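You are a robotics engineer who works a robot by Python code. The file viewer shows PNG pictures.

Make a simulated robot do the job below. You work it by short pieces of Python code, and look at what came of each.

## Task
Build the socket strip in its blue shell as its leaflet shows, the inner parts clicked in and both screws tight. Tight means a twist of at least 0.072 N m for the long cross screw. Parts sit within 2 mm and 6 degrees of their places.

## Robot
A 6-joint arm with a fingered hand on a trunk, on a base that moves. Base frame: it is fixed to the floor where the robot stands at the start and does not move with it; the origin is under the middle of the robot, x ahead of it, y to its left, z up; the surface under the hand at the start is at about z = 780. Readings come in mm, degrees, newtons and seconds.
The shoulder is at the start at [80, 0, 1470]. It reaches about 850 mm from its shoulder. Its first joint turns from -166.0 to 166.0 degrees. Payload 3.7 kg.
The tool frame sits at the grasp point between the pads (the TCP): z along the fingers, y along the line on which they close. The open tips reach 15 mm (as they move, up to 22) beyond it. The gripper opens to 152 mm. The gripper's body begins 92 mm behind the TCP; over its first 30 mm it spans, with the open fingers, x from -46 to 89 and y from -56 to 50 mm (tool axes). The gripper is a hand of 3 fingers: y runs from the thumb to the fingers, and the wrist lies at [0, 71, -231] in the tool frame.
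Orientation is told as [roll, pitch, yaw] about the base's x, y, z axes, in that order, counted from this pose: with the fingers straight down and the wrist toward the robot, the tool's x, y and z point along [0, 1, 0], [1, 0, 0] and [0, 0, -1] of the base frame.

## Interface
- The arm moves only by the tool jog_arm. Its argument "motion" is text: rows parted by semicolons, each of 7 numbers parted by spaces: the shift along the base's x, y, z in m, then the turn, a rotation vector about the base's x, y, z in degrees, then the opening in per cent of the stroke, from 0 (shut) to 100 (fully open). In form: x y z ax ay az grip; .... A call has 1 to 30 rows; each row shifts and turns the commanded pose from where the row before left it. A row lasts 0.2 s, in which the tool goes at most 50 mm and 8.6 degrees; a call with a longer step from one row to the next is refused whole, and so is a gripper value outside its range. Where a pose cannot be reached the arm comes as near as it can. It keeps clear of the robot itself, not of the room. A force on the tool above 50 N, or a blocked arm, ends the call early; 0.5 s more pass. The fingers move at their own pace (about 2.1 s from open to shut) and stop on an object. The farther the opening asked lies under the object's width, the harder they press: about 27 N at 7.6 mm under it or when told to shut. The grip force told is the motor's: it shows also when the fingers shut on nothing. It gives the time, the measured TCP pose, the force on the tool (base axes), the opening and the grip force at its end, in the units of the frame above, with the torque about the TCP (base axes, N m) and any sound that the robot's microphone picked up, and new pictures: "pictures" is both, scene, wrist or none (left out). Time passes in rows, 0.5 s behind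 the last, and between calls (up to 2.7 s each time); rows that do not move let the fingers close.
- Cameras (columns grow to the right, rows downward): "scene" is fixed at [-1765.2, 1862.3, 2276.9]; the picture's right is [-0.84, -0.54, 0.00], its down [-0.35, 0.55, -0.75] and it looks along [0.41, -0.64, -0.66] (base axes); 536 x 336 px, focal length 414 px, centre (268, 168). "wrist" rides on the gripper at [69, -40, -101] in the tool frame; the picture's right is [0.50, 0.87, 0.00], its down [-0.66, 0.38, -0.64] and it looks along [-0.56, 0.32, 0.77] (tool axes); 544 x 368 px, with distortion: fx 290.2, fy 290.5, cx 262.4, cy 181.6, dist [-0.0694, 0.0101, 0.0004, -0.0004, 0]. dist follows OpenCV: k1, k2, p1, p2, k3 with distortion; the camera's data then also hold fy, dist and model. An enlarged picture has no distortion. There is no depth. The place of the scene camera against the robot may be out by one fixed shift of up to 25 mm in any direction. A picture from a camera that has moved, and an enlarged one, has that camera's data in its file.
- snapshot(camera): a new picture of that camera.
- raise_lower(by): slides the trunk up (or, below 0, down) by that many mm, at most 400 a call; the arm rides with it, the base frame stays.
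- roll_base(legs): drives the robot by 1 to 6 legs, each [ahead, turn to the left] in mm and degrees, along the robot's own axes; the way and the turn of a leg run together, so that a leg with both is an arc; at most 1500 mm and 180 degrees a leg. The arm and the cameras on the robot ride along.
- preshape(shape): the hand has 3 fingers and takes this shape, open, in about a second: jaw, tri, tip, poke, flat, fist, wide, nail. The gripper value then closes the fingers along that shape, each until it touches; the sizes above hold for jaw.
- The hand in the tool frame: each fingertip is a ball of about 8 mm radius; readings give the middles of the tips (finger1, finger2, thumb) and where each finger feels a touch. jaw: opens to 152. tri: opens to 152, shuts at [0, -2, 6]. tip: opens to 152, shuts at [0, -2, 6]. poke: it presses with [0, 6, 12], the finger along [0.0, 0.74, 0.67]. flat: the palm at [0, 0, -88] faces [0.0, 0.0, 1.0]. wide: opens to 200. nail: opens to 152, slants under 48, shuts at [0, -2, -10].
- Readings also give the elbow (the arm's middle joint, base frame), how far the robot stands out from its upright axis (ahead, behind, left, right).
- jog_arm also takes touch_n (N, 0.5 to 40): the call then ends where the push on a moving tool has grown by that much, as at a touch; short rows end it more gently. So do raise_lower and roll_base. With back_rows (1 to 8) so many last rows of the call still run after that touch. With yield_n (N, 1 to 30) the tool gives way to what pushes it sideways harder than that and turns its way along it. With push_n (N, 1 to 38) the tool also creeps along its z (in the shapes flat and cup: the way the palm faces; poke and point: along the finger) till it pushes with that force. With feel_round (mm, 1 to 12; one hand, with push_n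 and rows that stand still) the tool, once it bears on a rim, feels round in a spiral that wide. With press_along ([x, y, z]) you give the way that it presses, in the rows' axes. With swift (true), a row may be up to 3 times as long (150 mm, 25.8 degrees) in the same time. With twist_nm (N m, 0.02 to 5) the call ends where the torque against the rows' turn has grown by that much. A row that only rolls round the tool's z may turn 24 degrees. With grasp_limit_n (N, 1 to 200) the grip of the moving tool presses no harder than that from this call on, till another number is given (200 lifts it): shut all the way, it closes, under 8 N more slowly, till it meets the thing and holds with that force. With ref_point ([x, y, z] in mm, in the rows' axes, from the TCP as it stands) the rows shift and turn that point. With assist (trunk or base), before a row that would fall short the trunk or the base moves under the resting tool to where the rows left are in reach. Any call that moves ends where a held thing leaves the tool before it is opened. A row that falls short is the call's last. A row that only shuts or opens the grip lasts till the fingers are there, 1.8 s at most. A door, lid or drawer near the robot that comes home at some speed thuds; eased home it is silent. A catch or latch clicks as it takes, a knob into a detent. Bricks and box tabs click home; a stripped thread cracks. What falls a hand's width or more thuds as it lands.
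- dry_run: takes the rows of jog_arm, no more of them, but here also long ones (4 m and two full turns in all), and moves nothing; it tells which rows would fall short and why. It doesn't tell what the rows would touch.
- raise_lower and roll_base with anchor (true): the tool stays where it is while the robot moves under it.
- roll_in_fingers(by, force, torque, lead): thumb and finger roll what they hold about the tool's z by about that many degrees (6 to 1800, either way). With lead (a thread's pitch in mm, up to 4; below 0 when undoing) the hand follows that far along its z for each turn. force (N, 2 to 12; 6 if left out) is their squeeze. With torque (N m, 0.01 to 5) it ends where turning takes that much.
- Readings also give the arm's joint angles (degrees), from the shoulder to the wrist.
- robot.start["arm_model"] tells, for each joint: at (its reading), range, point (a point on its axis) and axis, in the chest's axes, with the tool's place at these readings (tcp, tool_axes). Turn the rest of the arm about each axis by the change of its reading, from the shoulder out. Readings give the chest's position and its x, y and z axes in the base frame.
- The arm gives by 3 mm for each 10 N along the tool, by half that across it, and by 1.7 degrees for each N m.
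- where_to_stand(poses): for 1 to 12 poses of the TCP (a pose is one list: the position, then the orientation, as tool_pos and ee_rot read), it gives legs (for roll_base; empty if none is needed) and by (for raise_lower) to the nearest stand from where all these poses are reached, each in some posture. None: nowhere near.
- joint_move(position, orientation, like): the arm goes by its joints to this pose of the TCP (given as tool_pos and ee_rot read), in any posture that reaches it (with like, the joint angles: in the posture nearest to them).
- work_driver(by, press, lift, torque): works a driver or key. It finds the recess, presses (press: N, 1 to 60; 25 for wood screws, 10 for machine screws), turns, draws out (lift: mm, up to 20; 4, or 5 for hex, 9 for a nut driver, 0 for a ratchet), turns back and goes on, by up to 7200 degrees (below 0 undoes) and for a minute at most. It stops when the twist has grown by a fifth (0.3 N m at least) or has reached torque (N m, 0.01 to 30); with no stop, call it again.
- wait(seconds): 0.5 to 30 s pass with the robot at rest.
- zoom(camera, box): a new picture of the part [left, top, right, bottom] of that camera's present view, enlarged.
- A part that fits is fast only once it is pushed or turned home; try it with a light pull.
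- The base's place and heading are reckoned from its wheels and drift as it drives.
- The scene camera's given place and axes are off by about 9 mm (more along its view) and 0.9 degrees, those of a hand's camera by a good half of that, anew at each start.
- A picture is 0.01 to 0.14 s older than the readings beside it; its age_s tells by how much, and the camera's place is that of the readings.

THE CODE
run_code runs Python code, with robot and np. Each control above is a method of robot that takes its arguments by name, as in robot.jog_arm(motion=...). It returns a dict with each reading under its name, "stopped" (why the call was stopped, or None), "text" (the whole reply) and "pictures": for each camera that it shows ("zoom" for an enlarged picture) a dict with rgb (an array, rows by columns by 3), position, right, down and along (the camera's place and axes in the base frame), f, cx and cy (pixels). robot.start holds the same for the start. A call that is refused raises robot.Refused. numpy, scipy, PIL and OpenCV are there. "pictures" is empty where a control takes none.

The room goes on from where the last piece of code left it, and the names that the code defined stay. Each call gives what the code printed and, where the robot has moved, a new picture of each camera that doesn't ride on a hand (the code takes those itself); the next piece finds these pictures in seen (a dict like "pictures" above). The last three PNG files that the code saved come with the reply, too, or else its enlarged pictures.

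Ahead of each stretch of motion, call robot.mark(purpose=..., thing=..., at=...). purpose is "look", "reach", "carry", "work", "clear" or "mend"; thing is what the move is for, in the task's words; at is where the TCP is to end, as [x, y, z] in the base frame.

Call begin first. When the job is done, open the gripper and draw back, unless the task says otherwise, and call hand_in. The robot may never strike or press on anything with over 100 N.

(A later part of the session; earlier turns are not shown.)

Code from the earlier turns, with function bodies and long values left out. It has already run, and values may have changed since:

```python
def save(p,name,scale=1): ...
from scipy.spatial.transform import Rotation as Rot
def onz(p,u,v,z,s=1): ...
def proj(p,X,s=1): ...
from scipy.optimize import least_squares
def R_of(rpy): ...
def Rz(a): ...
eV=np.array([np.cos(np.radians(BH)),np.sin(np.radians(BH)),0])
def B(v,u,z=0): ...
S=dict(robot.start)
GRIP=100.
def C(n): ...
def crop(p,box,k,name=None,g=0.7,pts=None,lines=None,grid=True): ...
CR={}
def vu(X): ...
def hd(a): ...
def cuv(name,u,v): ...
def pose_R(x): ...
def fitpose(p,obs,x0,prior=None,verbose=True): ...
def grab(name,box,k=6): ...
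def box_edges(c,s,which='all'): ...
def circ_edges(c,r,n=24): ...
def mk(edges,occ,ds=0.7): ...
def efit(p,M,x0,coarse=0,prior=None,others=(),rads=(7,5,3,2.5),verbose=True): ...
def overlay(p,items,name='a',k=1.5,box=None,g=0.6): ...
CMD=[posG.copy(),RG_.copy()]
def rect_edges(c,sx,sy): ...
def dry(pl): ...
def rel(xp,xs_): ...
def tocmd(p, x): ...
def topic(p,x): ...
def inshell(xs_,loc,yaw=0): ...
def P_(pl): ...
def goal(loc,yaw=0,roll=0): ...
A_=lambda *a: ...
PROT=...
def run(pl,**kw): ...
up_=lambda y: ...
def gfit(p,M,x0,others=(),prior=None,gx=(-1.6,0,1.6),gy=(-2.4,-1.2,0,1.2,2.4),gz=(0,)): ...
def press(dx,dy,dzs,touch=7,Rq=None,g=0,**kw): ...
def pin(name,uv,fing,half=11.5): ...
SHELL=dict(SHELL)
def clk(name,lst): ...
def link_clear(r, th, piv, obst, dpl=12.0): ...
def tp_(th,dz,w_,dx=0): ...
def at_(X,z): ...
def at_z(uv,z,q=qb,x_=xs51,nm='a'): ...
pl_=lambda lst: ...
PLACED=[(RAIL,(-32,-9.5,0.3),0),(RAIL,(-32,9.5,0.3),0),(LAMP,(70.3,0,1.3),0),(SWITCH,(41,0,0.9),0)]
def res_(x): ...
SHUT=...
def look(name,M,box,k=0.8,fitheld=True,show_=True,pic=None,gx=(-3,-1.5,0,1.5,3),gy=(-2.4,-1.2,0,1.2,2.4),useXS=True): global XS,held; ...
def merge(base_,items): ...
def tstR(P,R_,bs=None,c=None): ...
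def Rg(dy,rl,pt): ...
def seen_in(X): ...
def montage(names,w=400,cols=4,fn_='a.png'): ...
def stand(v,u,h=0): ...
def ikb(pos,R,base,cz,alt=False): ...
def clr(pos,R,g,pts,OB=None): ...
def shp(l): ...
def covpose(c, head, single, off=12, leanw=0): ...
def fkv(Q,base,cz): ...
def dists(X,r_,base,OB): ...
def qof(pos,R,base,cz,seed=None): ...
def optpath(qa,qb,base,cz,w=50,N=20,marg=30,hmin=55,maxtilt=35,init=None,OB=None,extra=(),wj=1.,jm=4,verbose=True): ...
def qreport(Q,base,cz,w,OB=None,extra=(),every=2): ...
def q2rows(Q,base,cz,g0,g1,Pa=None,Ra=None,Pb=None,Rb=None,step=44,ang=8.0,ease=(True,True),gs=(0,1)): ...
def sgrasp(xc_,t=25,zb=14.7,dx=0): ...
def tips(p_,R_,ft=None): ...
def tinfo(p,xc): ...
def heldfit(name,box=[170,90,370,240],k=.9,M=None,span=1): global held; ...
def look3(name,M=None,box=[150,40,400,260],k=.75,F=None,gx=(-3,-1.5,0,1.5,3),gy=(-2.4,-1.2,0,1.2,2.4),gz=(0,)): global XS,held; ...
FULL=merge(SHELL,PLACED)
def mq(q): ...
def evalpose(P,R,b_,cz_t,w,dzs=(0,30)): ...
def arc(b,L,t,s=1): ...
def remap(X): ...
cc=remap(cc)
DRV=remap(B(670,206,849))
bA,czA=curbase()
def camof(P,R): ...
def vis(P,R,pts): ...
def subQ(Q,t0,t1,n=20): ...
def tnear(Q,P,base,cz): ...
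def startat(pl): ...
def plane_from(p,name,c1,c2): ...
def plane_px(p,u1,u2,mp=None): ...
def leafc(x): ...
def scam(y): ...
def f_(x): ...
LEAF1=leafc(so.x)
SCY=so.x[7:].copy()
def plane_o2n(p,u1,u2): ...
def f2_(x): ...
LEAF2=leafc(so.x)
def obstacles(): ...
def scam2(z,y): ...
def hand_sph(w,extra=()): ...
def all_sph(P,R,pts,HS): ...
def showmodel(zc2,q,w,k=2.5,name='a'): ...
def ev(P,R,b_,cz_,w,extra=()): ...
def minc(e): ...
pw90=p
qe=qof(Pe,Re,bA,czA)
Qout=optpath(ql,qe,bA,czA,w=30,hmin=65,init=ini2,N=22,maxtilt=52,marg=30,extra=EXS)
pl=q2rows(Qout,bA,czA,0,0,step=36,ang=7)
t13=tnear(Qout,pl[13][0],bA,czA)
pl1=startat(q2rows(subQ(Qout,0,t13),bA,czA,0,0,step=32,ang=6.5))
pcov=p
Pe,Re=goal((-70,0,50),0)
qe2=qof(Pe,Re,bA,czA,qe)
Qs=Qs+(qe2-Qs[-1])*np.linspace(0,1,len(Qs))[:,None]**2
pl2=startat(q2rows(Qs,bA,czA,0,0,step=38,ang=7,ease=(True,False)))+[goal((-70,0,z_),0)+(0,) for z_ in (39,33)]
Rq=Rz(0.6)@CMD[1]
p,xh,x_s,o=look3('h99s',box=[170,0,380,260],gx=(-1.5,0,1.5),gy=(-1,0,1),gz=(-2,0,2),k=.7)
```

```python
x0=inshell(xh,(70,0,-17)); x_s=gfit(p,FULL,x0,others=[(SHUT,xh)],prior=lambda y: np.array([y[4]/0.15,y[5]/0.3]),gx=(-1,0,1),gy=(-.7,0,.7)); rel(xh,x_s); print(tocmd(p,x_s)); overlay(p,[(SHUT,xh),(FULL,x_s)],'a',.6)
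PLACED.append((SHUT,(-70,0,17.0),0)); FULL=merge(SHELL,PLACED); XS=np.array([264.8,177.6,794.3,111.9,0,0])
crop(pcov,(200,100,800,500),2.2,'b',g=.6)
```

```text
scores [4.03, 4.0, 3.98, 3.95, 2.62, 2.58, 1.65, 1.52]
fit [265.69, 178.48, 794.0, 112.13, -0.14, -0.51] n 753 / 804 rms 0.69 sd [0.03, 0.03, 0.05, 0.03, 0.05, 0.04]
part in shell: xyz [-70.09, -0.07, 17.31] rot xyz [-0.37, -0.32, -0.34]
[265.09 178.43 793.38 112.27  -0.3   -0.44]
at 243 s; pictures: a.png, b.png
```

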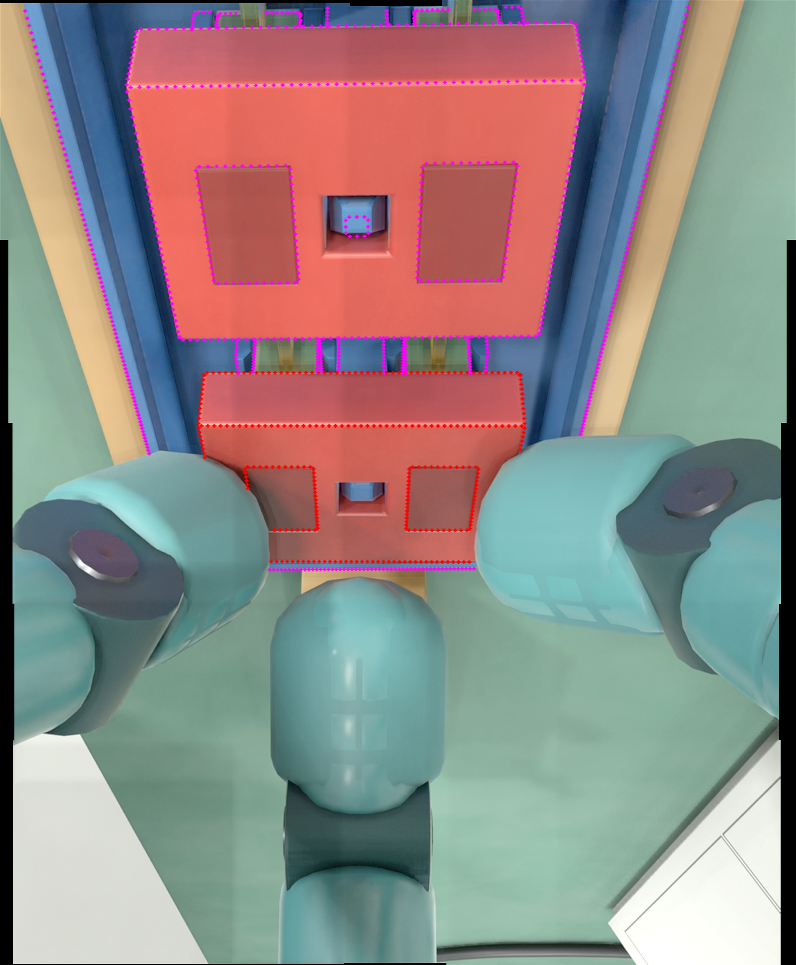

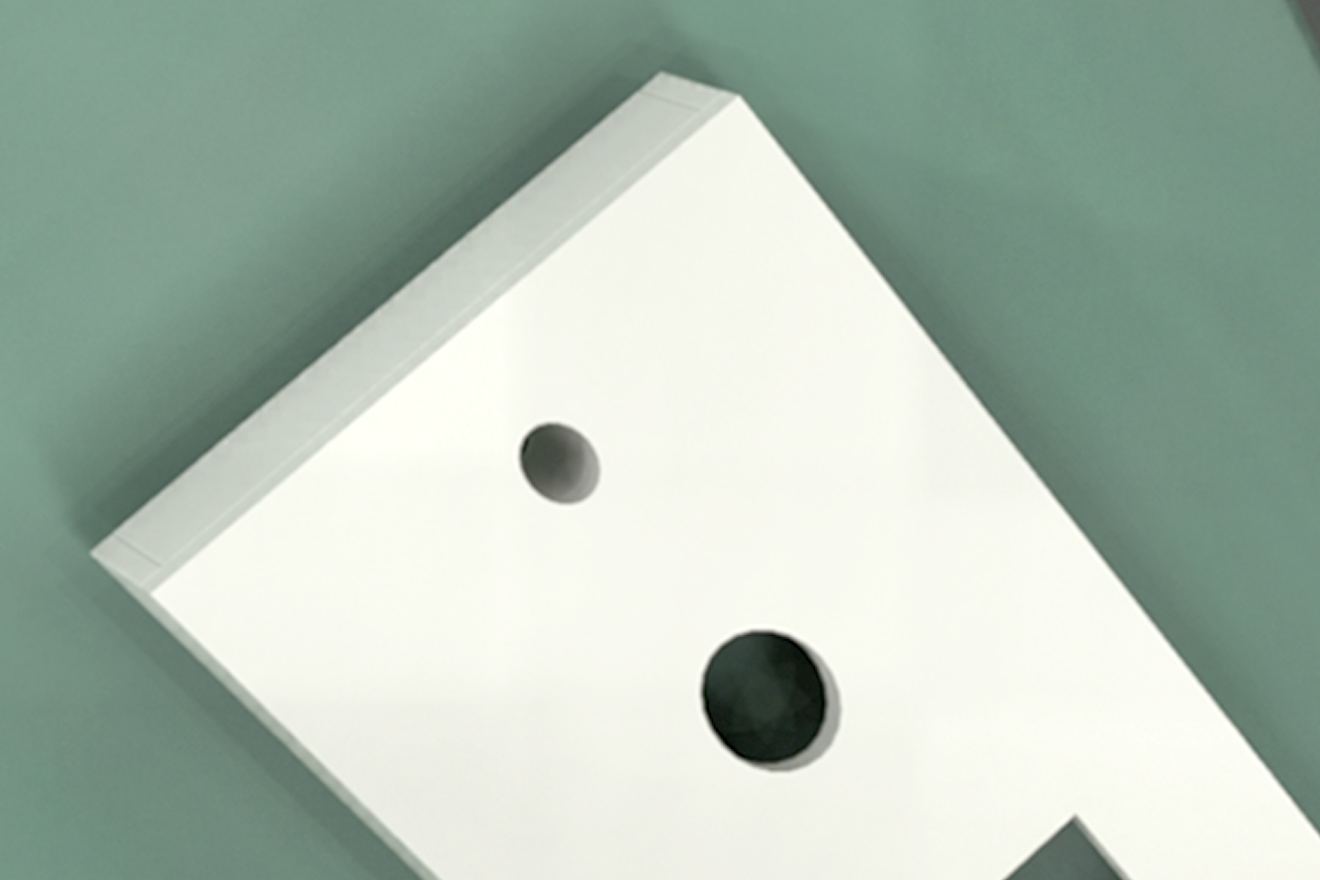

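```python
pB=C('h91s'); crop(pB,(0,0,1068,570),1,'c',g=.6); crop(pcov,(0,0,1424,1285),.9,'d')
# cover frame: X toward lamp end, Y toward the robot, z=0 at top face
oA=clk('b',[((102,-28,0),(740,96)),((102,28,0),(152,593)),((92,0,0),(560,463))]); oB=clk('c',[((-102,28,0),(198,45)),((-102,-28,0),(709,424)),((-92,0,0),(647,113))])
def fc(x):
    R=Rz(x[3]); r_=[(proj(pp,np.array([o[0]*A_(x[4],x[5],1) for o in oo])@R.T+x[:3])-np.array([o[1] for o in oo])).ravel()*w_ for pp,oo,w_ in((pcov,oA,1),(pB,oB,.3))]
    return np.r_[np.concatenate(r_),(x[4]-1)*100,(x[5]-1)*100]
so=least_squares(fc,np.r_[cc[:2],803,119,1,1]); print(so.x,so.fun.round(1),vu(so.x[:3]))
xcv=np.r_[so.x[:4],0,0]
xA=fitpose(pcov,oA,xcv,prior=lambda y:np.array([y[4]/.02,y[5]/.02])); print(vu(xA[:3]))
for nm_,c in [('LED',(771/2.2+200,700/2.2+100))]+[('win',np.array(c)/.9) for c in[(620,424),(676,489),(588,569),(528,507)]]+[('sock',np.array(c)/.9) for c in[(733,515),(808,605),(691,718),(606,633),(833,638),(897,714),(718,748)]]+[('edge',np.array(c)/.9) for c in[(948,722),(752,831)]]:
    print(nm_,(Rz(xA[3]).T@(onz(pcov,*c,xA[2])-xA[:3])).round(1))
for c,l in(((661,71),(102,-28)),((90,553),(102,28))):
    zz=np.linspace(-30,0,301); uv=proj(pcov,np.array([xA[:3]+Rz(xA[3])@A_(*l,z) for z in zz])); e=np.linalg.norm(uv-cuv('b',*c),axis=1); print('skirt',zz[e.argmin()],e.min())
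for c in [(672,22),(850,380),(1010,705)]: print('wall',vu(onz(pcov,*cuv('d',*c),781.8)))
for c in [(20,508),(332,863)]: print('foot',vu(onz(pcov,*cuv('d',*c),785)))
pz_=robot.zoom(camera='scene',box=[100,70,125,92])['pictures']['zoom']; save(pz_,'a.png',2.4)
```

```text
[699.45 145.88 802.52 120.74   1.     0.99] [-0.3 -0.3 -0.1 -0.1  0.6  0.3 -1.   0.1  0.5 -0.4  0.4  0.1 -0.  -0.8] [ 702.49 -130.44  802.52]
pose [700.07, 145.4, 799.95, 120.7, -0.0, -0.0] rms 0.12 max 0.3
[ 702.89 -131.12  799.95]
LED [71.  0.  0.]
win [ 49.6 -12.6   0. ]
win [ 32.4 -12.8   0. ]
win [32.7 12.5  0. ]
win [49.7 12.7  0. ]
sock [ 20.  -18.9   0. ]
sock [ -7.5 -19.2   0. ]
sock [-7.6 18.8  0. ]
sock [20.2 19.2  0. ]
sock [-18.1 -18.8   0. ]
sock [-45.6 -19.2   0. ]
sock [-17.7  19.1   0. ]
edge [-58.2 -28.4   0. ]
edge [-40.   27.3   0. ]
skirt -16.4 0.6919477624862538
skirt -16.2 0.5859962708044993
wall [764.62 -30.32 781.8 ]
wall [ 764.56 -106.69  781.8 ]
wall [ 764.05 -205.24  781.8 ]
foot [613.29 -43.9  785.  ]
foot [ 607.31 -128.08  785.  ]
at 243 s; pictures: c.png, d.png, a.png
```

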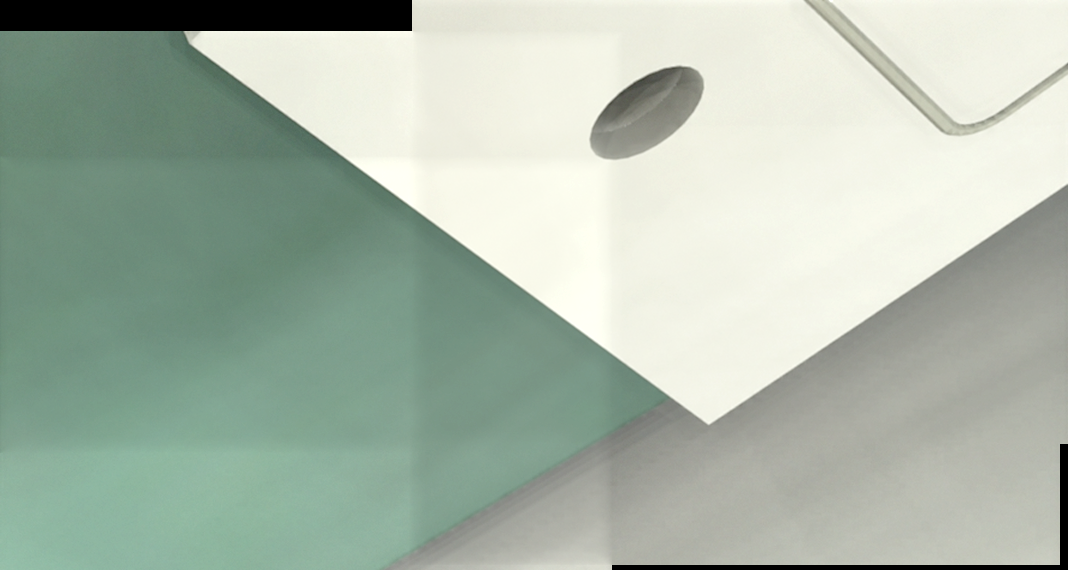

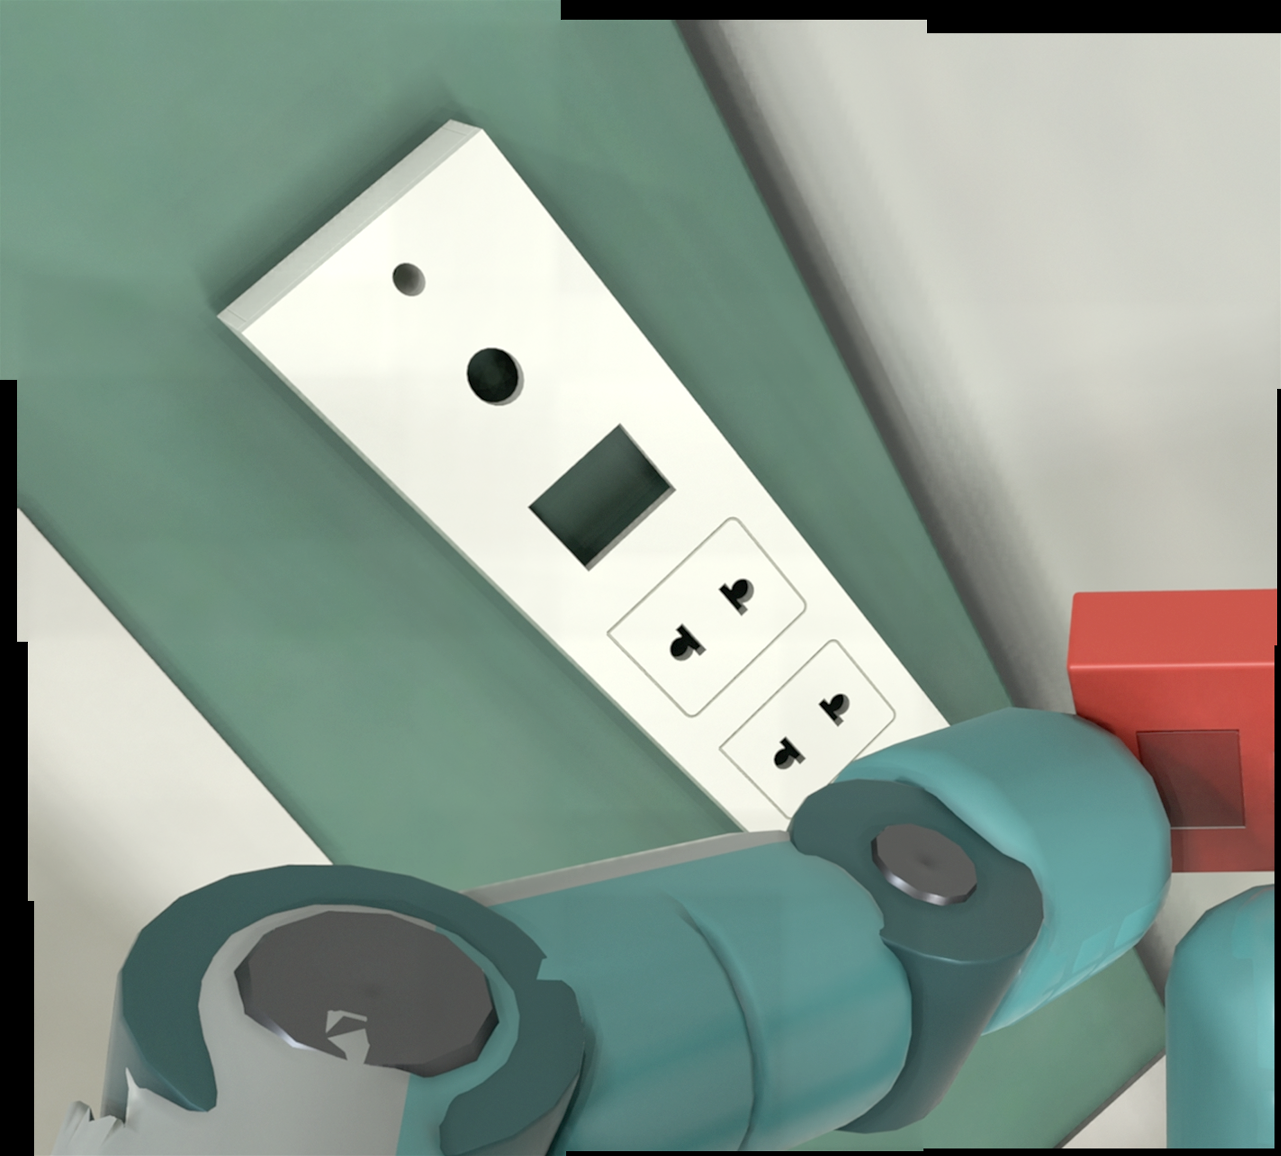

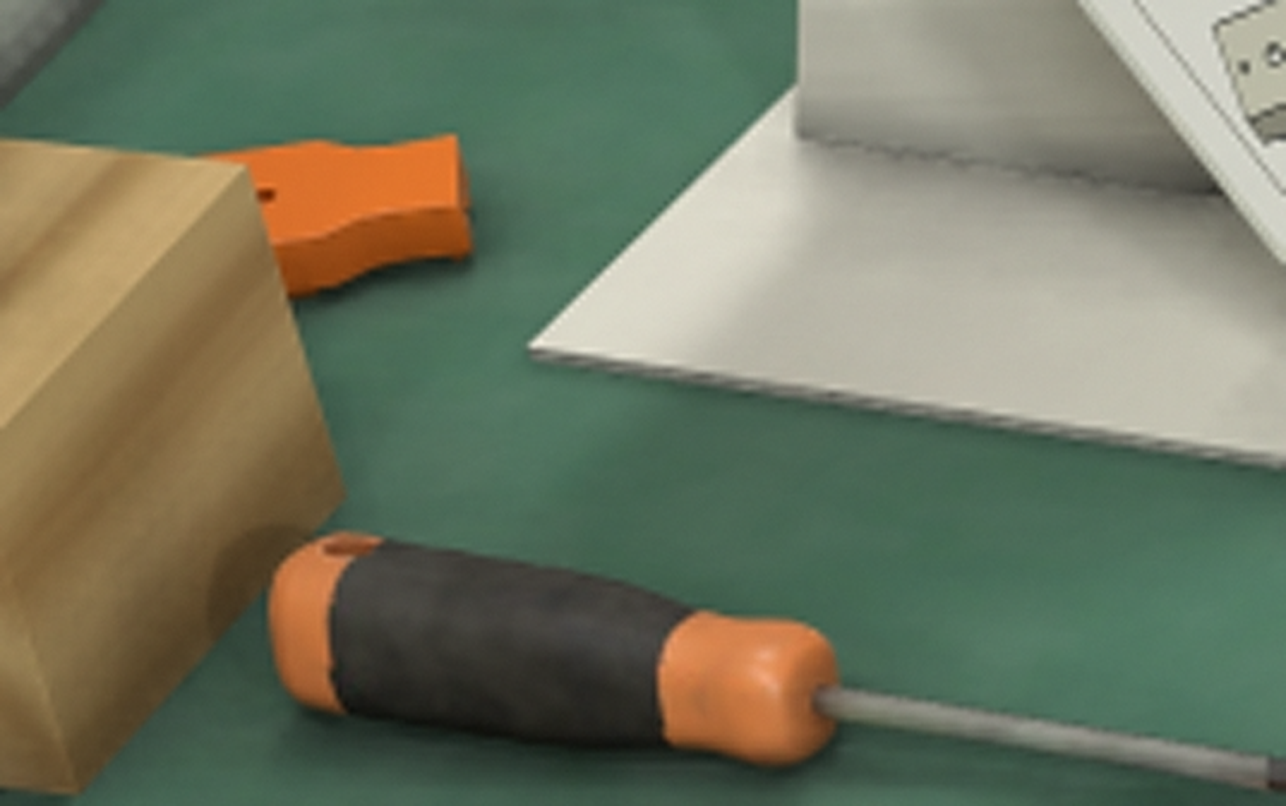

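```python
pzc=scam2(pz_,SCY); crop(pzc,(0,0,pz_['rgb'].shape[1],pz_['rgb'].shape[0]),2.4,None); CR['a']=CR[None]
for n,c in [('strut rear',(800,135)),('strut front',(1215,192)),('foot corner',(530,348)),('foot edge',(1280,458))]: print(n,vu(onz(pzc,*cuv('a',*c),785)))
crop(pw90,(0,0,1778,1209),.75,'e')
for n,c in [('L2 strut rear',(615,484)),('L2 strut',(450,432)),('L2 foot corner',(765,408)),('L2 foot front',(140,135))]: print(n,vu(onz(pw90,*cuv('e',*c),785.5)))
pz3=robot.zoom(camera='scene',box=[98,50,138,92])['pictures']['zoom']; save(pz3,'a.png',2.2)
pz4=robot.zoom(camera='scene',box=[78,50,112,100])['pictures']['zoom']; save(pz4,'b.png',2.6); print(pz3['rgb'].shape,pz4['rgb'].shape)
```

```text
strut rear [608.6  26.3 785. ]
strut front [520.72  32.79 785.  ]
foot corner [623.69 111.62 785.  ]
foot edge [467.59 124.7  785.  ]
L2 strut rear [ 755.96 -444.06  785.5 ]
L2 strut [ 678.12 -442.07  785.5 ]
L2 foot corner [ 763.8  -358.43  785.5 ]
L2 foot front [ 576.54 -357.71  785.5 ]
(336, 536, 3) (336, 536, 3)
at 243 s; pictures: e.png, a.png, b.png
```

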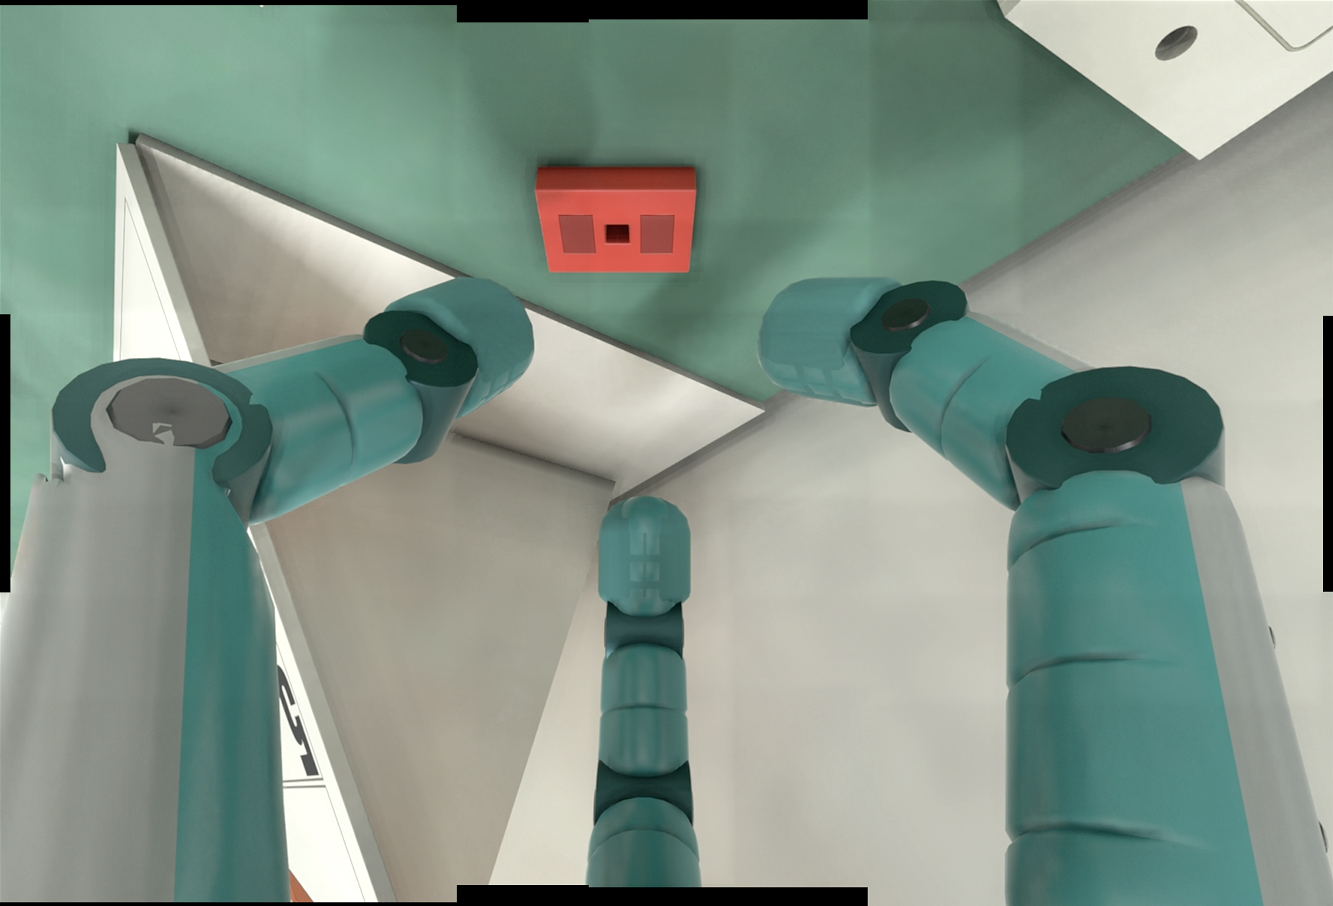

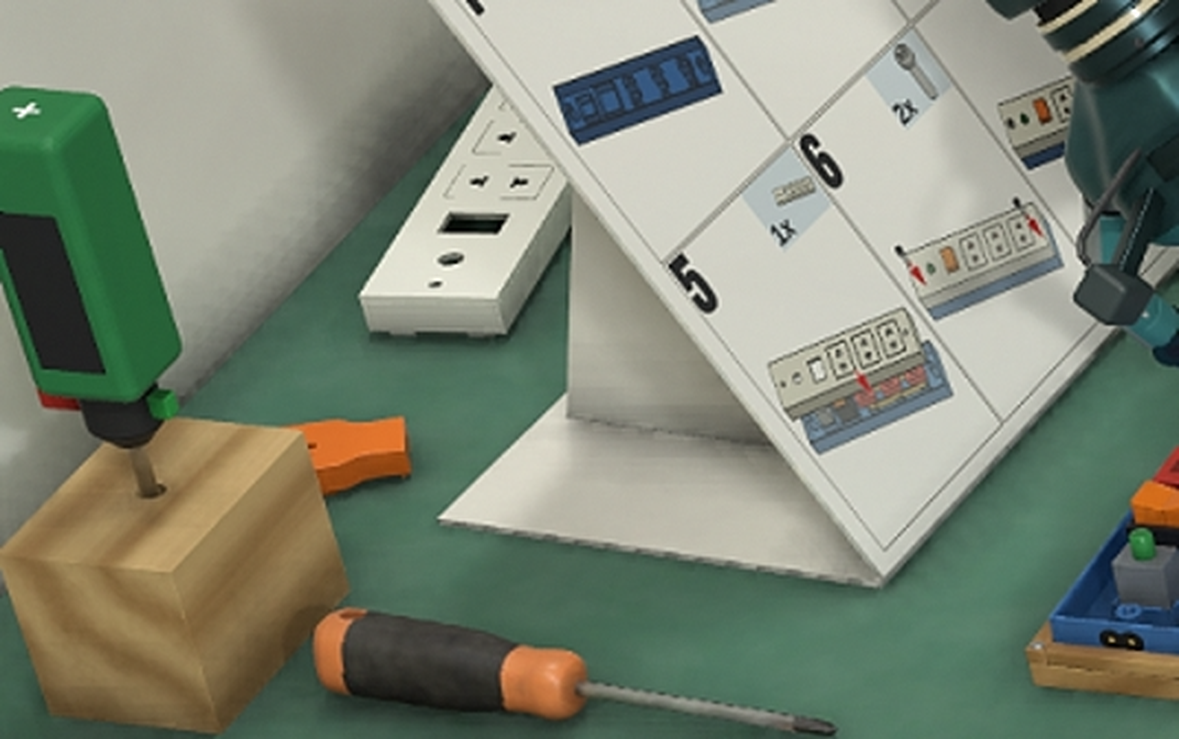

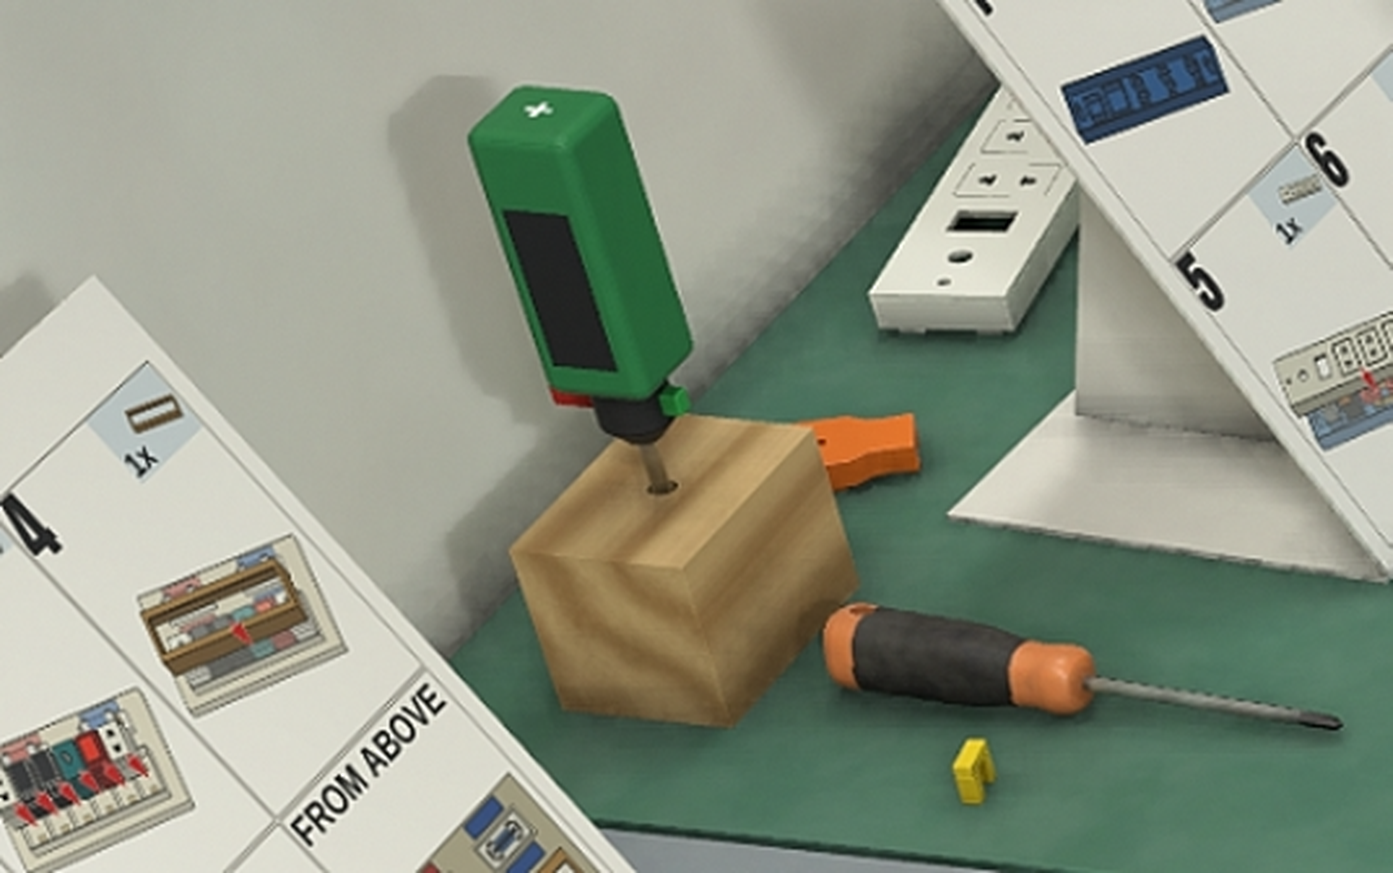

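```python
def hand_sph(w,extra=()):
    r=8+w/2;L=[];sl_=np.radians(np.interp(r,[7,29,56,84],[32,21,6,-10]))
    for n,d in(('f1',[.866,.5,0]),('f2',[-.866,.5,0]),('th',[0,-1,0])):
        d=np.array(d);L+=[(n,d*r+[0,0,6],10),(n+'k',d*(r+28*np.sin(sl_))+[0,0,6-28*np.cos(sl_)],12.5),(n+'m',d*(39+r*.45)+[0,0,-50],13.5),(n+'b',d*42+[0,0,-88],14),(n+'B',d*42+[0,0,-112],20)]
    L+=[('palm',[0,0,-125],42),('neck',[0,14,-162],38),('fl',[0,42,-197],46),('wrist',[0,71,-231],50),('cam',[72,-42,-110],21)]+list(extra)
    return [l[0] for l in L],np.array([l[1] for l in L],float),np.array([l[2] for l in L],float)
def segob(a,b):
    d=b-a;L=np.linalg.norm(d);d=d/L;e2=np.cross(d,[0.3,.5,.2]);return (a,d,e2/np.linalg.norm(e2),L,0.01)
WALL=B(765.5,-100)+hd(112.2)*1000; WALLd=hd(112.2); PROT['WALL']=WALL; PROT['WALLd']=WALLd
a,e1,e2,l1,l2=LEAF1; nb=np.cross([0,0,1],e1)
STR={'strut%d'%i:(a+e1*s+nb*182,)+segob(a+e1*s+nb*182,a+e1*s+e2*260)[1:2]+(-nb+(-nb@segob(a+e1*s+nb*182,a+e1*s+e2*260)[1])*-segob(a+e1*s+nb*182,a+e1*s+e2*260)[1],np.linalg.norm(e2*260-nb*182),20) for i,s in enumerate((86,l1-86))}
STR={k:(v[0],v[1],v[2]/np.linalg.norm(v[2]),v[3],v[4]) for k,v in STR.items()}
DRVOB={'drv1':(DRV+B(-30,-30,-65),eV,A_(0,0,1.),60,220),'drv2':(DRV+B(-30,30,-65),eV,A_(0,0,1.),60,220)}
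def obstacles(): return {'leaf1':LEAF1,'leaf2':LEAF2,'wall':(WALL+[0,0,700],-WALLd,np.array([0,0,1.]),2000,1000),**STR,**DRVOB}
OB_=obstacles(); print({k:(vu(v[0]).round().tolist(),vu(v[0]+v[1]*v[3]).round().tolist()) for k,v in STR.items()})
XC=np.r_[699.7,145.7,801.2,120.7,0,0]   # top face centre
def cgrasp(xc,single,lw,X=0,zb=-6.5,off=14,dyaw=0):
    Rc=Rz(xc[3]); head=xc[3]-90; R=R_of([0,0,head+{'th':180,'f1':-60,'f2':60}[single]+dyaw]); R=Rot.from_rotvec(Rc[:,0]*np.radians(-lw)).as_matrix()@R
    ctr=xc[:3]+Rc@A_(X,off,zb-off*np.sin(np.radians(lw)))
    return ctr-R@A_(0,0,6),R
for back in (0,15):
    b_=arc(bA,-back,0)
    for s_ in ('f1','f2'):
        for lw in (0,2.5,5):
            for X in (0,20): print(back,s_,lw,X,ev(*cgrasp(XC,s_,lw,X),b_,czA,92))
```

```text
{'strut0': ([609.0, 24.0, 785.0], [559.0, 28.0, 1009.0]), 'strut1': ([590.0, -232.0, 785.0], [540.0, -229.0, 1009.0])}
0 f1 0 0 ([2, 37, 14, 29, -81, 36], 2.7, {'wall': (-17, 'wrist')})
0 f1 0 20 ([-1, 37, 14, 30, -80, 37], 0.9, {'wall': (-14, 'wrist')})
0 f1 2.5 0 ([2, 31, 26, 29, -85, 37], 0.0, {'leaf1': (34, 'fore1'), 'wall': (-7, 'wrist')})
0 f1 2.5 20 ([-1, 30, 30, 30, -86, 40], 0.0, {'leaf1': (27, 'fore2'), 'wall': (-4, 'wrist')})
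0 f1 5 0 ([2, 27, 35, 29, -87, 38], 0.0, {'leaf1': (18, 'fore2'), 'wall': (3, 'wrist')})
0 f1 5 20 ([0, 25, 38, 30, -87, 40], 0.0, {'leaf1': (13, 'fore2'), 'wall': (5, 'wrist')})
0 f2 0 0 ([-15, 34, 21, -32, -82, -43], 0.0, {'leaf1': (32, 'fore2'), 'wall': (0, 'f2m')})
0 f2 0 20 ([-18, 37, 14, -31, -80, -38], 0.2, {'leaf1': (39, 'fore2'), 'wall': (3, 'f2m')})
0 f2 2.5 0 ([-15, 28, 33, -32, -85, -44], 0.0, {'leaf1': (14, 'fore2'), 'wall': (3, 'f2m')})
0 f2 2.5 20 ([-18, 29, 31, -31, -86, -42], 0.0, {'leaf1': (15, 'fore2'), 'wall': (5, 'f2m')})
0 f2 5 0 ([-15, 24, 40, -32, -86, -44], 0.0, {'leaf1': (3, 'fore2'), 'wall': (5, 'f2m')})
0 f2 5 20 ([-18, 25, 39, -31, -87, -42], 0.0, {'leaf1': (4, 'fore2'), 'wall': (8, 'f2m')})
15 f1 0 0 ([2, 38, 14, 29, -80, 36], 10.1, {'wall': (-17, 'wrist')})
15 f1 0 20 ([-1, 38, 14, 30, -79, 37], 8.3, {'wall': (-14, 'wrist')})
15 f1 2.5 0 ([2, 38, 14, 29, -79, 34], 4.8, {'wall': (-7, 'wrist')})
15 f1 2.5 20 ([-1, 38, 14, 31, -78, 36], 3.0, {'wall': (-4, 'wrist')})
15 f1 5 0 ([2, 35, 18, 30, -80, 34], 0.0, {'leaf1': (37, 'fore2'), 'wall': (3, 'wrist')})
15 f1 5 20 ([0, 32, 25, 31, -82, 37], 0.0, {'leaf1': (26, 'fore2'), 'wall': (5, 'wrist')})
15 f2 0 0 ([-14, 38, 14, -33, -77, -41], 6.2, {'leaf1': (38, 'fore3'), 'wall': (0, 'f2m')})
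15 f2 0 20 ([-17, 38, 14, -32, -78, -39], 7.2, {'leaf1': (36, 'fore3'), 'wall': (3, 'f2m')})
15 f2 2.5 0 ([-15, 37, 14, -33, -76, -39], 0.8, {'leaf1': (35, 'fore3'), 'wall': (3, 'f2m')})
15 f2 2.5 20 ([-17, 37, 14, -32, -77, -37], 1.8, {'leaf1': (32, 'fore3'), 'wall': (5, 'f2m')})
15 f2 5 0 ([-15, 30, 30, -33, -82, -42], 0.0, {'leaf1': (13, 'fore3'), 'wall': (5, 'f2m')})
15 f2 5 20 ([-18, 31, 28, -32, -82, -40], 0.0, {'leaf1': (13, 'fore3'), 'wall': (8, 'f2m')})
at 243 s; pictures: none, as the robot has not moved
```

```python
def cov_sph(h): return [('cv%d_%d'%(x,y),h[0]+h[1]@A_(x,y,-9.5),14) for x in (-92,-60,-30,0,30,60,92) for y in (-18,18)]
def relto(P,R,x): return R.T@(x[:3]-P),R.T@pose_R(x)
def cgoal(h,loc,xs=None):
    xs=XS if xs is None else xs; R=pose_R(xs)@h[1].T; return xs[:3]+pose_R(xs)@np.array(loc,float)-R@h[0],R
RES={}
for s_,lw in (('f1',4.5),('f2',2.5)):
    P,R=cgrasp(XC,s_,lw,40,off=15); h=relto(P,R,XC); EX=cov_sph(h)
    print(s_,ev(P,R,bA,czA,92),[ev(*cgoal(h,(0,0,z)),bA,czA,80) for z in (29.5,65)])
    qa=qof(P+B(-8,0,30),R,bA,czA)
    if s_=='f1':
        qb=qof(*cgoal(h,(0,0,75)),bA,czA); ini=[np.array([0,8,95,20,-111,45.]),np.array([-10,2,125,15,-111,60.]),np.array([-35,-5,142,15,-111,85.]),np.array([-60,-12,135,20,-100,110.])]
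    else:
        qb=np.array([-70,-5,115,10,-110,0.]); ini=[np.array([-15,8,95,-25,-111,-45.]),np.array([-15,2,125,-20,-111,-45.]),np.array([-35,-5,142,-10,-111,-25.]),np.array([-55,-12,135,0,-110,-10.])]
    RES[s_]=optpath(qa,qb,bA,czA,w=78,hmin=65,init=ini,N=20,maxtilt=55,marg=26,extra=EX)
```

```text
f1 ([-3, 25, 39, 32, -86, 43], 0.0, {'leaf1': (10, 'fore2'), 'wall': (7, 'wrist')}) [([-91, -14, 93, 21, -47, 139], 0.0, {}), ([-92, -15, 103, 19, -54, 142], 0.0, {})]
cost 2639
  [674, -93, 830] [4, -2, -29] [-3, 19, 57, 32, -96, 49] {'leaf1': (9, 'fore2'), 'wall': (15, 'wrist'), 'table': (26, 'cv-92_-18')}
  [671, -69, 879] [5, -4, -31] [-7, 14, 75, 34, -104, 61] {'leaf1': (29, 'fore2'), 'wall': (25, 'wrist')}
  [674, -34, 937] [7, -8, -33] [-14, 12, 91, 34, -107, 74] {'leaf1': (31, 'thB'), 'wall': (27, 'f1m')}
  [672, 5, 998] [12, -12, -36] [-22, 12, 105, 32, -109, 86] {'leaf1': (32, 'thm'), 'wall': (36, 'f1m')}
  [656, 44, 1055] [18, -14, -40] [-31, 12, 117, 28, -111, 97] {'leaf1': (29, 'thk')}
  [619, 79, 1094] [22, -13, -43] [-40, 11, 127, 24, -111, 108] {'leaf1': (26, 'th')}
  [559, 103, 1090] [21, -12, -44] [-51, 7, 132, 19, -109, 117] {'leaf1': (29, 'cv-92_18')}
  [492, 116, 1049] [17, -10, -42] [-61, 0, 131, 17, -101, 124] {'leaf1': (38, 'f1'), 'strut0': (37, 'cv-30_-18')}
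  [427, 120, 990] [12, -8, -41] [-71, -7, 124, 16, -88, 131] {}
  [361, 116, 927] [8, -6, -39] [-81, -12, 116, 17, -73, 137] {}
  [297, 104, 868] [4, -2, -38] [-92, -15, 105, 18, -56, 143] {'table': (64, 'cv-92_-18')}
f2 ([-21, 30, 29, -30, -86, -39], 0.0, {'leaf1': (15, 'fore2'), 'wall': (9, 'f2m')}) [([-90, 7, 71, 17, -113, 31], 0.0, {}), ([-91, 4, 81, 18, -115, 35], 21.5, {})]
cost 13636
  [674, -93, 830] [-2, -1, 91] [-21, 22, 52, -30, -99, -46] {'leaf1': (11, 'fore3'), 'wall': (21, 'f2m'), 'table': (26, 'cv-92_-18')}
  [669, -111, 865] [-2, -1, 93] [-19, 17, 67, -33, -106, -55] {'leaf1': (23, 'fore3'), 'wall': (25, 'f2m'), 'table': (60, 'cv92_-18')}
  [665, -181, 900] [3, -2, 97] [-8, 14, 79, -36, -108, -77] {'leaf1': (18, 'cam'), 'wall': (21, 'cv-92_-18'), 'strut1': (32, 'cam')}
  [659, -192, 1012] [-16, 0, 100] [-11, 4, 115, -47, -114, -84] {'leaf1': (22, 'f1m'), 'leaf2': (23, 'cv-92_18'), 'wall': (22, 'cv-92_-18')}
  [646, -134, 1085] [-37, -6, 107] [-27, -6, 137, -51, -111, -72] {'leaf1': (30, 'f1k'), 'wall': (34, 'cv-92_-18')}
  [612, -40, 1108] [-45, -13, 120] [-47, -11, 143, -51, -111, -60] {'leaf1': (25, 'f1')}
  [557, 50, 1109] [-48, -20, 134] [-66, -13, 143, -49, -111, -48] {'leaf1': (33, 'th')}
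  [486, 119, 1112] [-49, -29, 145] [-82, -13, 143, -44, -111, -38] {'leaf1': (35, 'cv-92_18')}
  [427, 158, 1090] [-41, -41, 144] [-87, -12, 140, -30, -111, -24] {'leaf1': (27, 'cv-92_-18')}
  [402, 177, 1034] [-15, -47, 118] [-81, -9, 130, -10, -111, -10] {'leaf1': (20, 'cv-92_-18')}
  [406, 184, 970] [12, -40, 86] [-70, -5, 115, 10, -110, 0] {'leaf1': (10, 'cv-92_-18')}
at 243 s; pictures: none, as the robot has not moved
```

```python
def ev2(P,R,b_,cz_,w):
    q,e,pts=ikb(P,R,b_,cz_); nm,X,r_=all_sph(P[None],R[None],pts[None],hand_sph(w)); Dd=dists(X,r_,b_,OB_)
    return round(float(Dd['leaf1'].min()),1),round(float(Dd['wall'].min()),1),nm[Dd['wall'].argmin()],int(q[3]),round(float(e),1)
for back,dz in ((0,0),(0,3.5),(12,0)):
    b_=arc(bA,-back,0); res=[]
    for X in (30,40,48):
        for lw in (2,3,4,5):
            for dy in (-8,-4,0):
                for pit in (0,):
                    P,R=cgrasp(XC,'f1',lw,X,off=15.5,dyaw=dy); e=ev2(P,R,b_,czA+dz,92); res.append((min(e[:2]),X,lw,dy,e))
    res.sort(key=lambda x:-x[0]); print(back,dz); [print('  ',x) for x in res[:4]]; print('  dy0',[x for x in res if x[3]==0][0])
```

```text
0 0
   (8.9, 30, 5, 0, (9.8, 8.9, 'wrist', 39, 0.0))
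   (8.8, 30, 4, -4, (10.1, 8.8, 'wrist', 39, 0.0))
   (8.7, 30, 3, -8, (10.1, 8.7, 'f1m', 38, 0.0))
   (8.4, 40, 4, -4, (8.4, 10.2, 'wrist', 39, 0.0))
  dy0 (8.9, 30, 5, 0, (9.8, 8.9, 'wrist', 39, 0.0))
0 3.5
   (10.5, 48, 3, -8, (10.5, 11.4, 'f1m', 37, 0.0))
   (10.5, 48, 4, -4, (10.5, 11.4, 'wrist', 38, 0.0))
   (10.4, 40, 5, 0, (11.5, 10.4, 'wrist', 37, 0.0))
   (10.3, 48, 5, 0, (10.3, 11.6, 'wrist', 38, 0.0))
  dy0 (10.4, 40, 5, 0, (11.5, 10.4, 'wrist', 37, 0.0))
12 0
   (11.6, 48, 5, 0, (14.6, 11.6, 'wrist', 32, 0.0))
   (11.4, 48, 3, -8, (14.9, 11.4, 'f1m', 32, 0.0))
   (11.4, 48, 4, -4, (14.9, 11.4, 'wrist', 32, 0.0))
   (11.3, 40, 4, -8, (11.3, 11.3, 'f1m', 34, 0.0))
  dy0 (11.6, 48, 5, 0, (14.6, 11.6, 'wrist', 32, 0.0))
at 243 s; pictures: none, as the robot has not moved
```

```python
c0=CMD[0].copy(); Rq=CMD[1].copy()
pl=P_([(c0+A_(0,0,2),Rq,0),(c0+A_(0,0,2),Rq,42/1.52),(c0+A_(0,0,8),Rq,50/1.52),(c0+A_(0,0,24),Rq,58/1.52),(c0+A_(0,0,40),Rq,64/1.52)])
robot.mark(purpose='clear',thing='shutter 3',at=pl[-1][0].round().tolist())
r=run(pl)
p=grab('h100s',[170,0,380,200]); x_s=topic(p,np.array(XS)); xh=gfit(p,SHUT,inshell(x_s,(-70,0,17)),gx=(-1.5,0,1.5),gy=(-1,0,1),gz=(-2,0,2)); F0=merge(SHELL,PLACED[:6])
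x_s=gfit(p,F0,inshell(xh,(70,0,-17)),others=[(SHUT,xh)],prior=lambda y: np.array([y[4]/0.15,y[5]/0.3]),gx=(-1.5,0,1.5),gy=(-1,0,1),gz=(-1,0,1)); rel(xh,x_s); overlay(p,[(SHUT,xh),(F0,x_s)],'a',.8); print(tocmd(p,x_s))
```

```text
{'stopped': None, 'time_s': 245.4, 'tool_pos': [296.1, 104.4, 874.9], 'ee_rot': [-18.2, -10.2, -7.6], 'force': [0.0, -0.4, 0.3], 'ft_torque': [-0.01, -0.01, 0.02], 'grip_width': 63.2, 'grip_force': 0.0, 'joint angles': [-73.8, -15.8, 0.0, 106.0, 33.0, -97.7, 112.2]}
   fingertips: [[35.0, 20.3, 7.5], [-34.9, 20.1, 6.1], [0.7, -40.3, 5.8]]
   joints allow a turn about the tool's z of: [50.0, -30.0]
  reading-cmd vuz [ 0.85 -1.51 -0.  ]
h100s (1244, 1327, 3) 12 tiles axes spread 0.0
scores [5.43, 5.42, 5.38, 5.34, 5.33, 5.32, 5.19, 5.19]
fit [290.89, 112.54, 812.33, 111.56, -0.35, -1.35] n 365 / 365 rms 0.54 sd [0.06, 0.11, 0.14, 0.18, 0.28, 0.17]
scores [4.43, 4.42, 4.4, 4.14, 4.04, 4.03, 3.5, 3.33]
fit [264.5, 177.46, 795.48, 112.14, -0.15, -0.44] n 608 / 616 rms 0.68 sd [0.05, 0.06, 0.11, 0.04, 0.07, 0.05]
part in shell: xyz [-69.95, -0.02, 17.38] rot xyz [-0.21, -0.91, -0.59]
[264.48 179.09 795.   112.31  -0.16  -0.29]
at 245 s; pictures: scene, a.png
```

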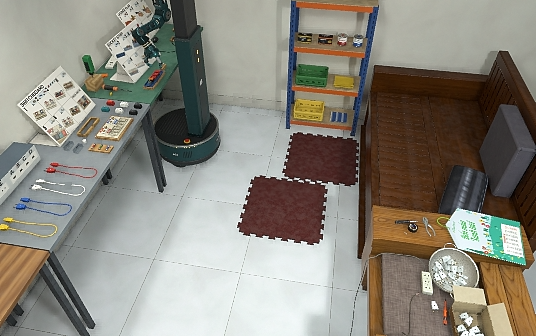

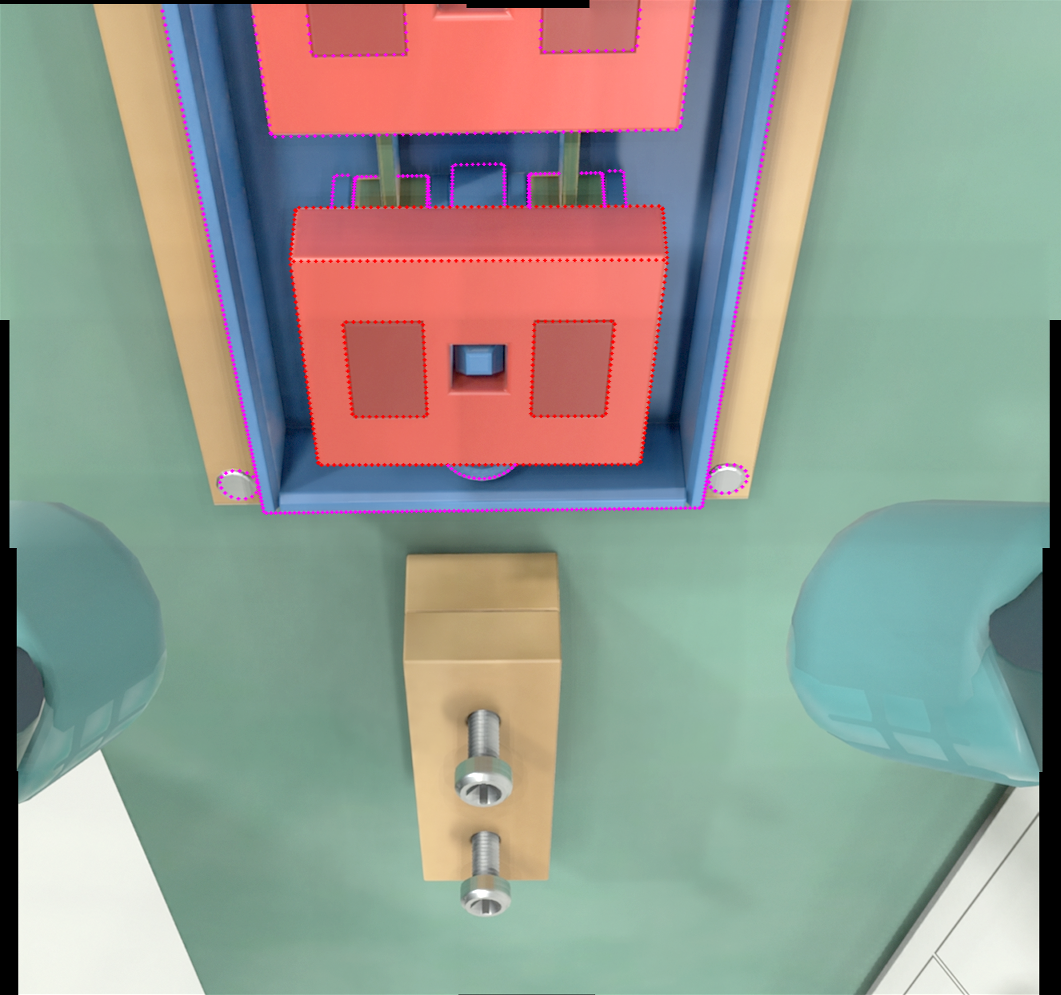

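```python
p100,xs100=p,x_s.copy(); XS=np.array([264.7,178.3,794.6,112.1,0,0])
Ec=list(box_edges(A_(0,0,-8.15),A_(204,56,16.3)))+rect_edges((41.05,0,0),17.2,25.3)+circ_edges((71,0,0),6.1)+circ_edges((92,0,0),3.3,16)+circ_edges((-92,0,0),3.3,16)
for Xc in (6,-32,-70): Ec+=[((Xc+s*13.8,-17,0),(Xc+s*13.8,17,0)) for s in(1,-1)]+[((Xc-11.8,s*19,0),(Xc+11.8,s*19,0)) for s in(1,-1)]
COVER=mk(Ec,[(A_(0,0,-8.15),A_(204,56,16.3))],0.8)
x=efit(pcov,COVER,xA,prior=up_); overlay(pcov,[(COVER,x)],'a',1.1,box=(200,100,1100,950))
Pc,Rc_=cgrasp(XC,'f1',4.3,40,off=15.3,dyaw=-2.5); print(ev2(Pc,Rc_,bA,czA,92))
qa=qof(CMD[0],CMD[1],bA,czA,S['joint angles']); qb=qof(Pc+B(-3,0,45),Rc_,bA,czA)
Qc=optpath(qa,qb,bA,czA,w=92,hmin=65,init=list(RES['f1'][::-1][3:-2:3]),N=20,maxtilt=45,marg=30)
pl=q2rows(Qc,bA,czA,GRIP,92/1.52,step=40,ang=7.5,gs=(0,.4)); print(len(pl)); dry(pl)
```

```text
fit [700.05, 145.64, 800.28, 120.88, -0.05, -0.1] n 1113 / 1188 rms 0.51 sd [0.06, 0.06, 0.17, 0.03, 0.11, 0.09]
(8.8, 9.8, 'wrist', 39, 0.0)
cost 2432
  [313, -14, 875] [-18, -10, -7] [-74, -15, 106, 33, -98, 113] {'table': (68, 'th')}
  [373, 16, 932] [-7, -12, -14] [-65, -14, 120, 30, -104, 111] {}
  [434, 39, 994] [5, -12, -22] [-57, -11, 131, 28, -108, 109] {}
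  [497, 52, 1053] [17, -12, -30] [-49, -7, 139, 28, -111, 106] {'leaf1': (29, 'f1')}
  [561, 53, 1096] [27, -11, -36] [-40, -1, 142, 29, -111, 102] {'leaf1': (36, 'f2')}
  [616, 40, 1105] [29, -12, -40] [-32, 4, 137, 31, -111, 98] {'leaf1': (32, 'f2')}
  [652, 16, 1070] [24, -11, -40] [-24, 7, 126, 34, -111, 92] {'leaf1': (34, 'thk')}
  [670, -14, 1016] [17, -9, -39] [-17, 8, 112, 36, -110, 85] {'leaf1': (29, 'thm'), 'wall': (32, 'f1')}
  [670, -43, 953] [10, -6, -36] [-12, 10, 97, 37, -108, 76] {'leaf1': (29, 'thB'), 'wall': (29, 'f1m')}
  [670, -70, 894] [5, -4, -34] [-7, 13, 80, 35, -105, 65] {'leaf1': (36, 'fore2'), 'wall': (24, 'f1m')}
  [678, -93, 845] [4, -2, -32] [-3, 18, 61, 33, -99, 53] {'leaf1': (16, 'fore2'), 'wall': (12, 'wrist'), 'table': (44, 'f2')}
20
every row is in reach
at 245 s; pictures: scene, a.png
```

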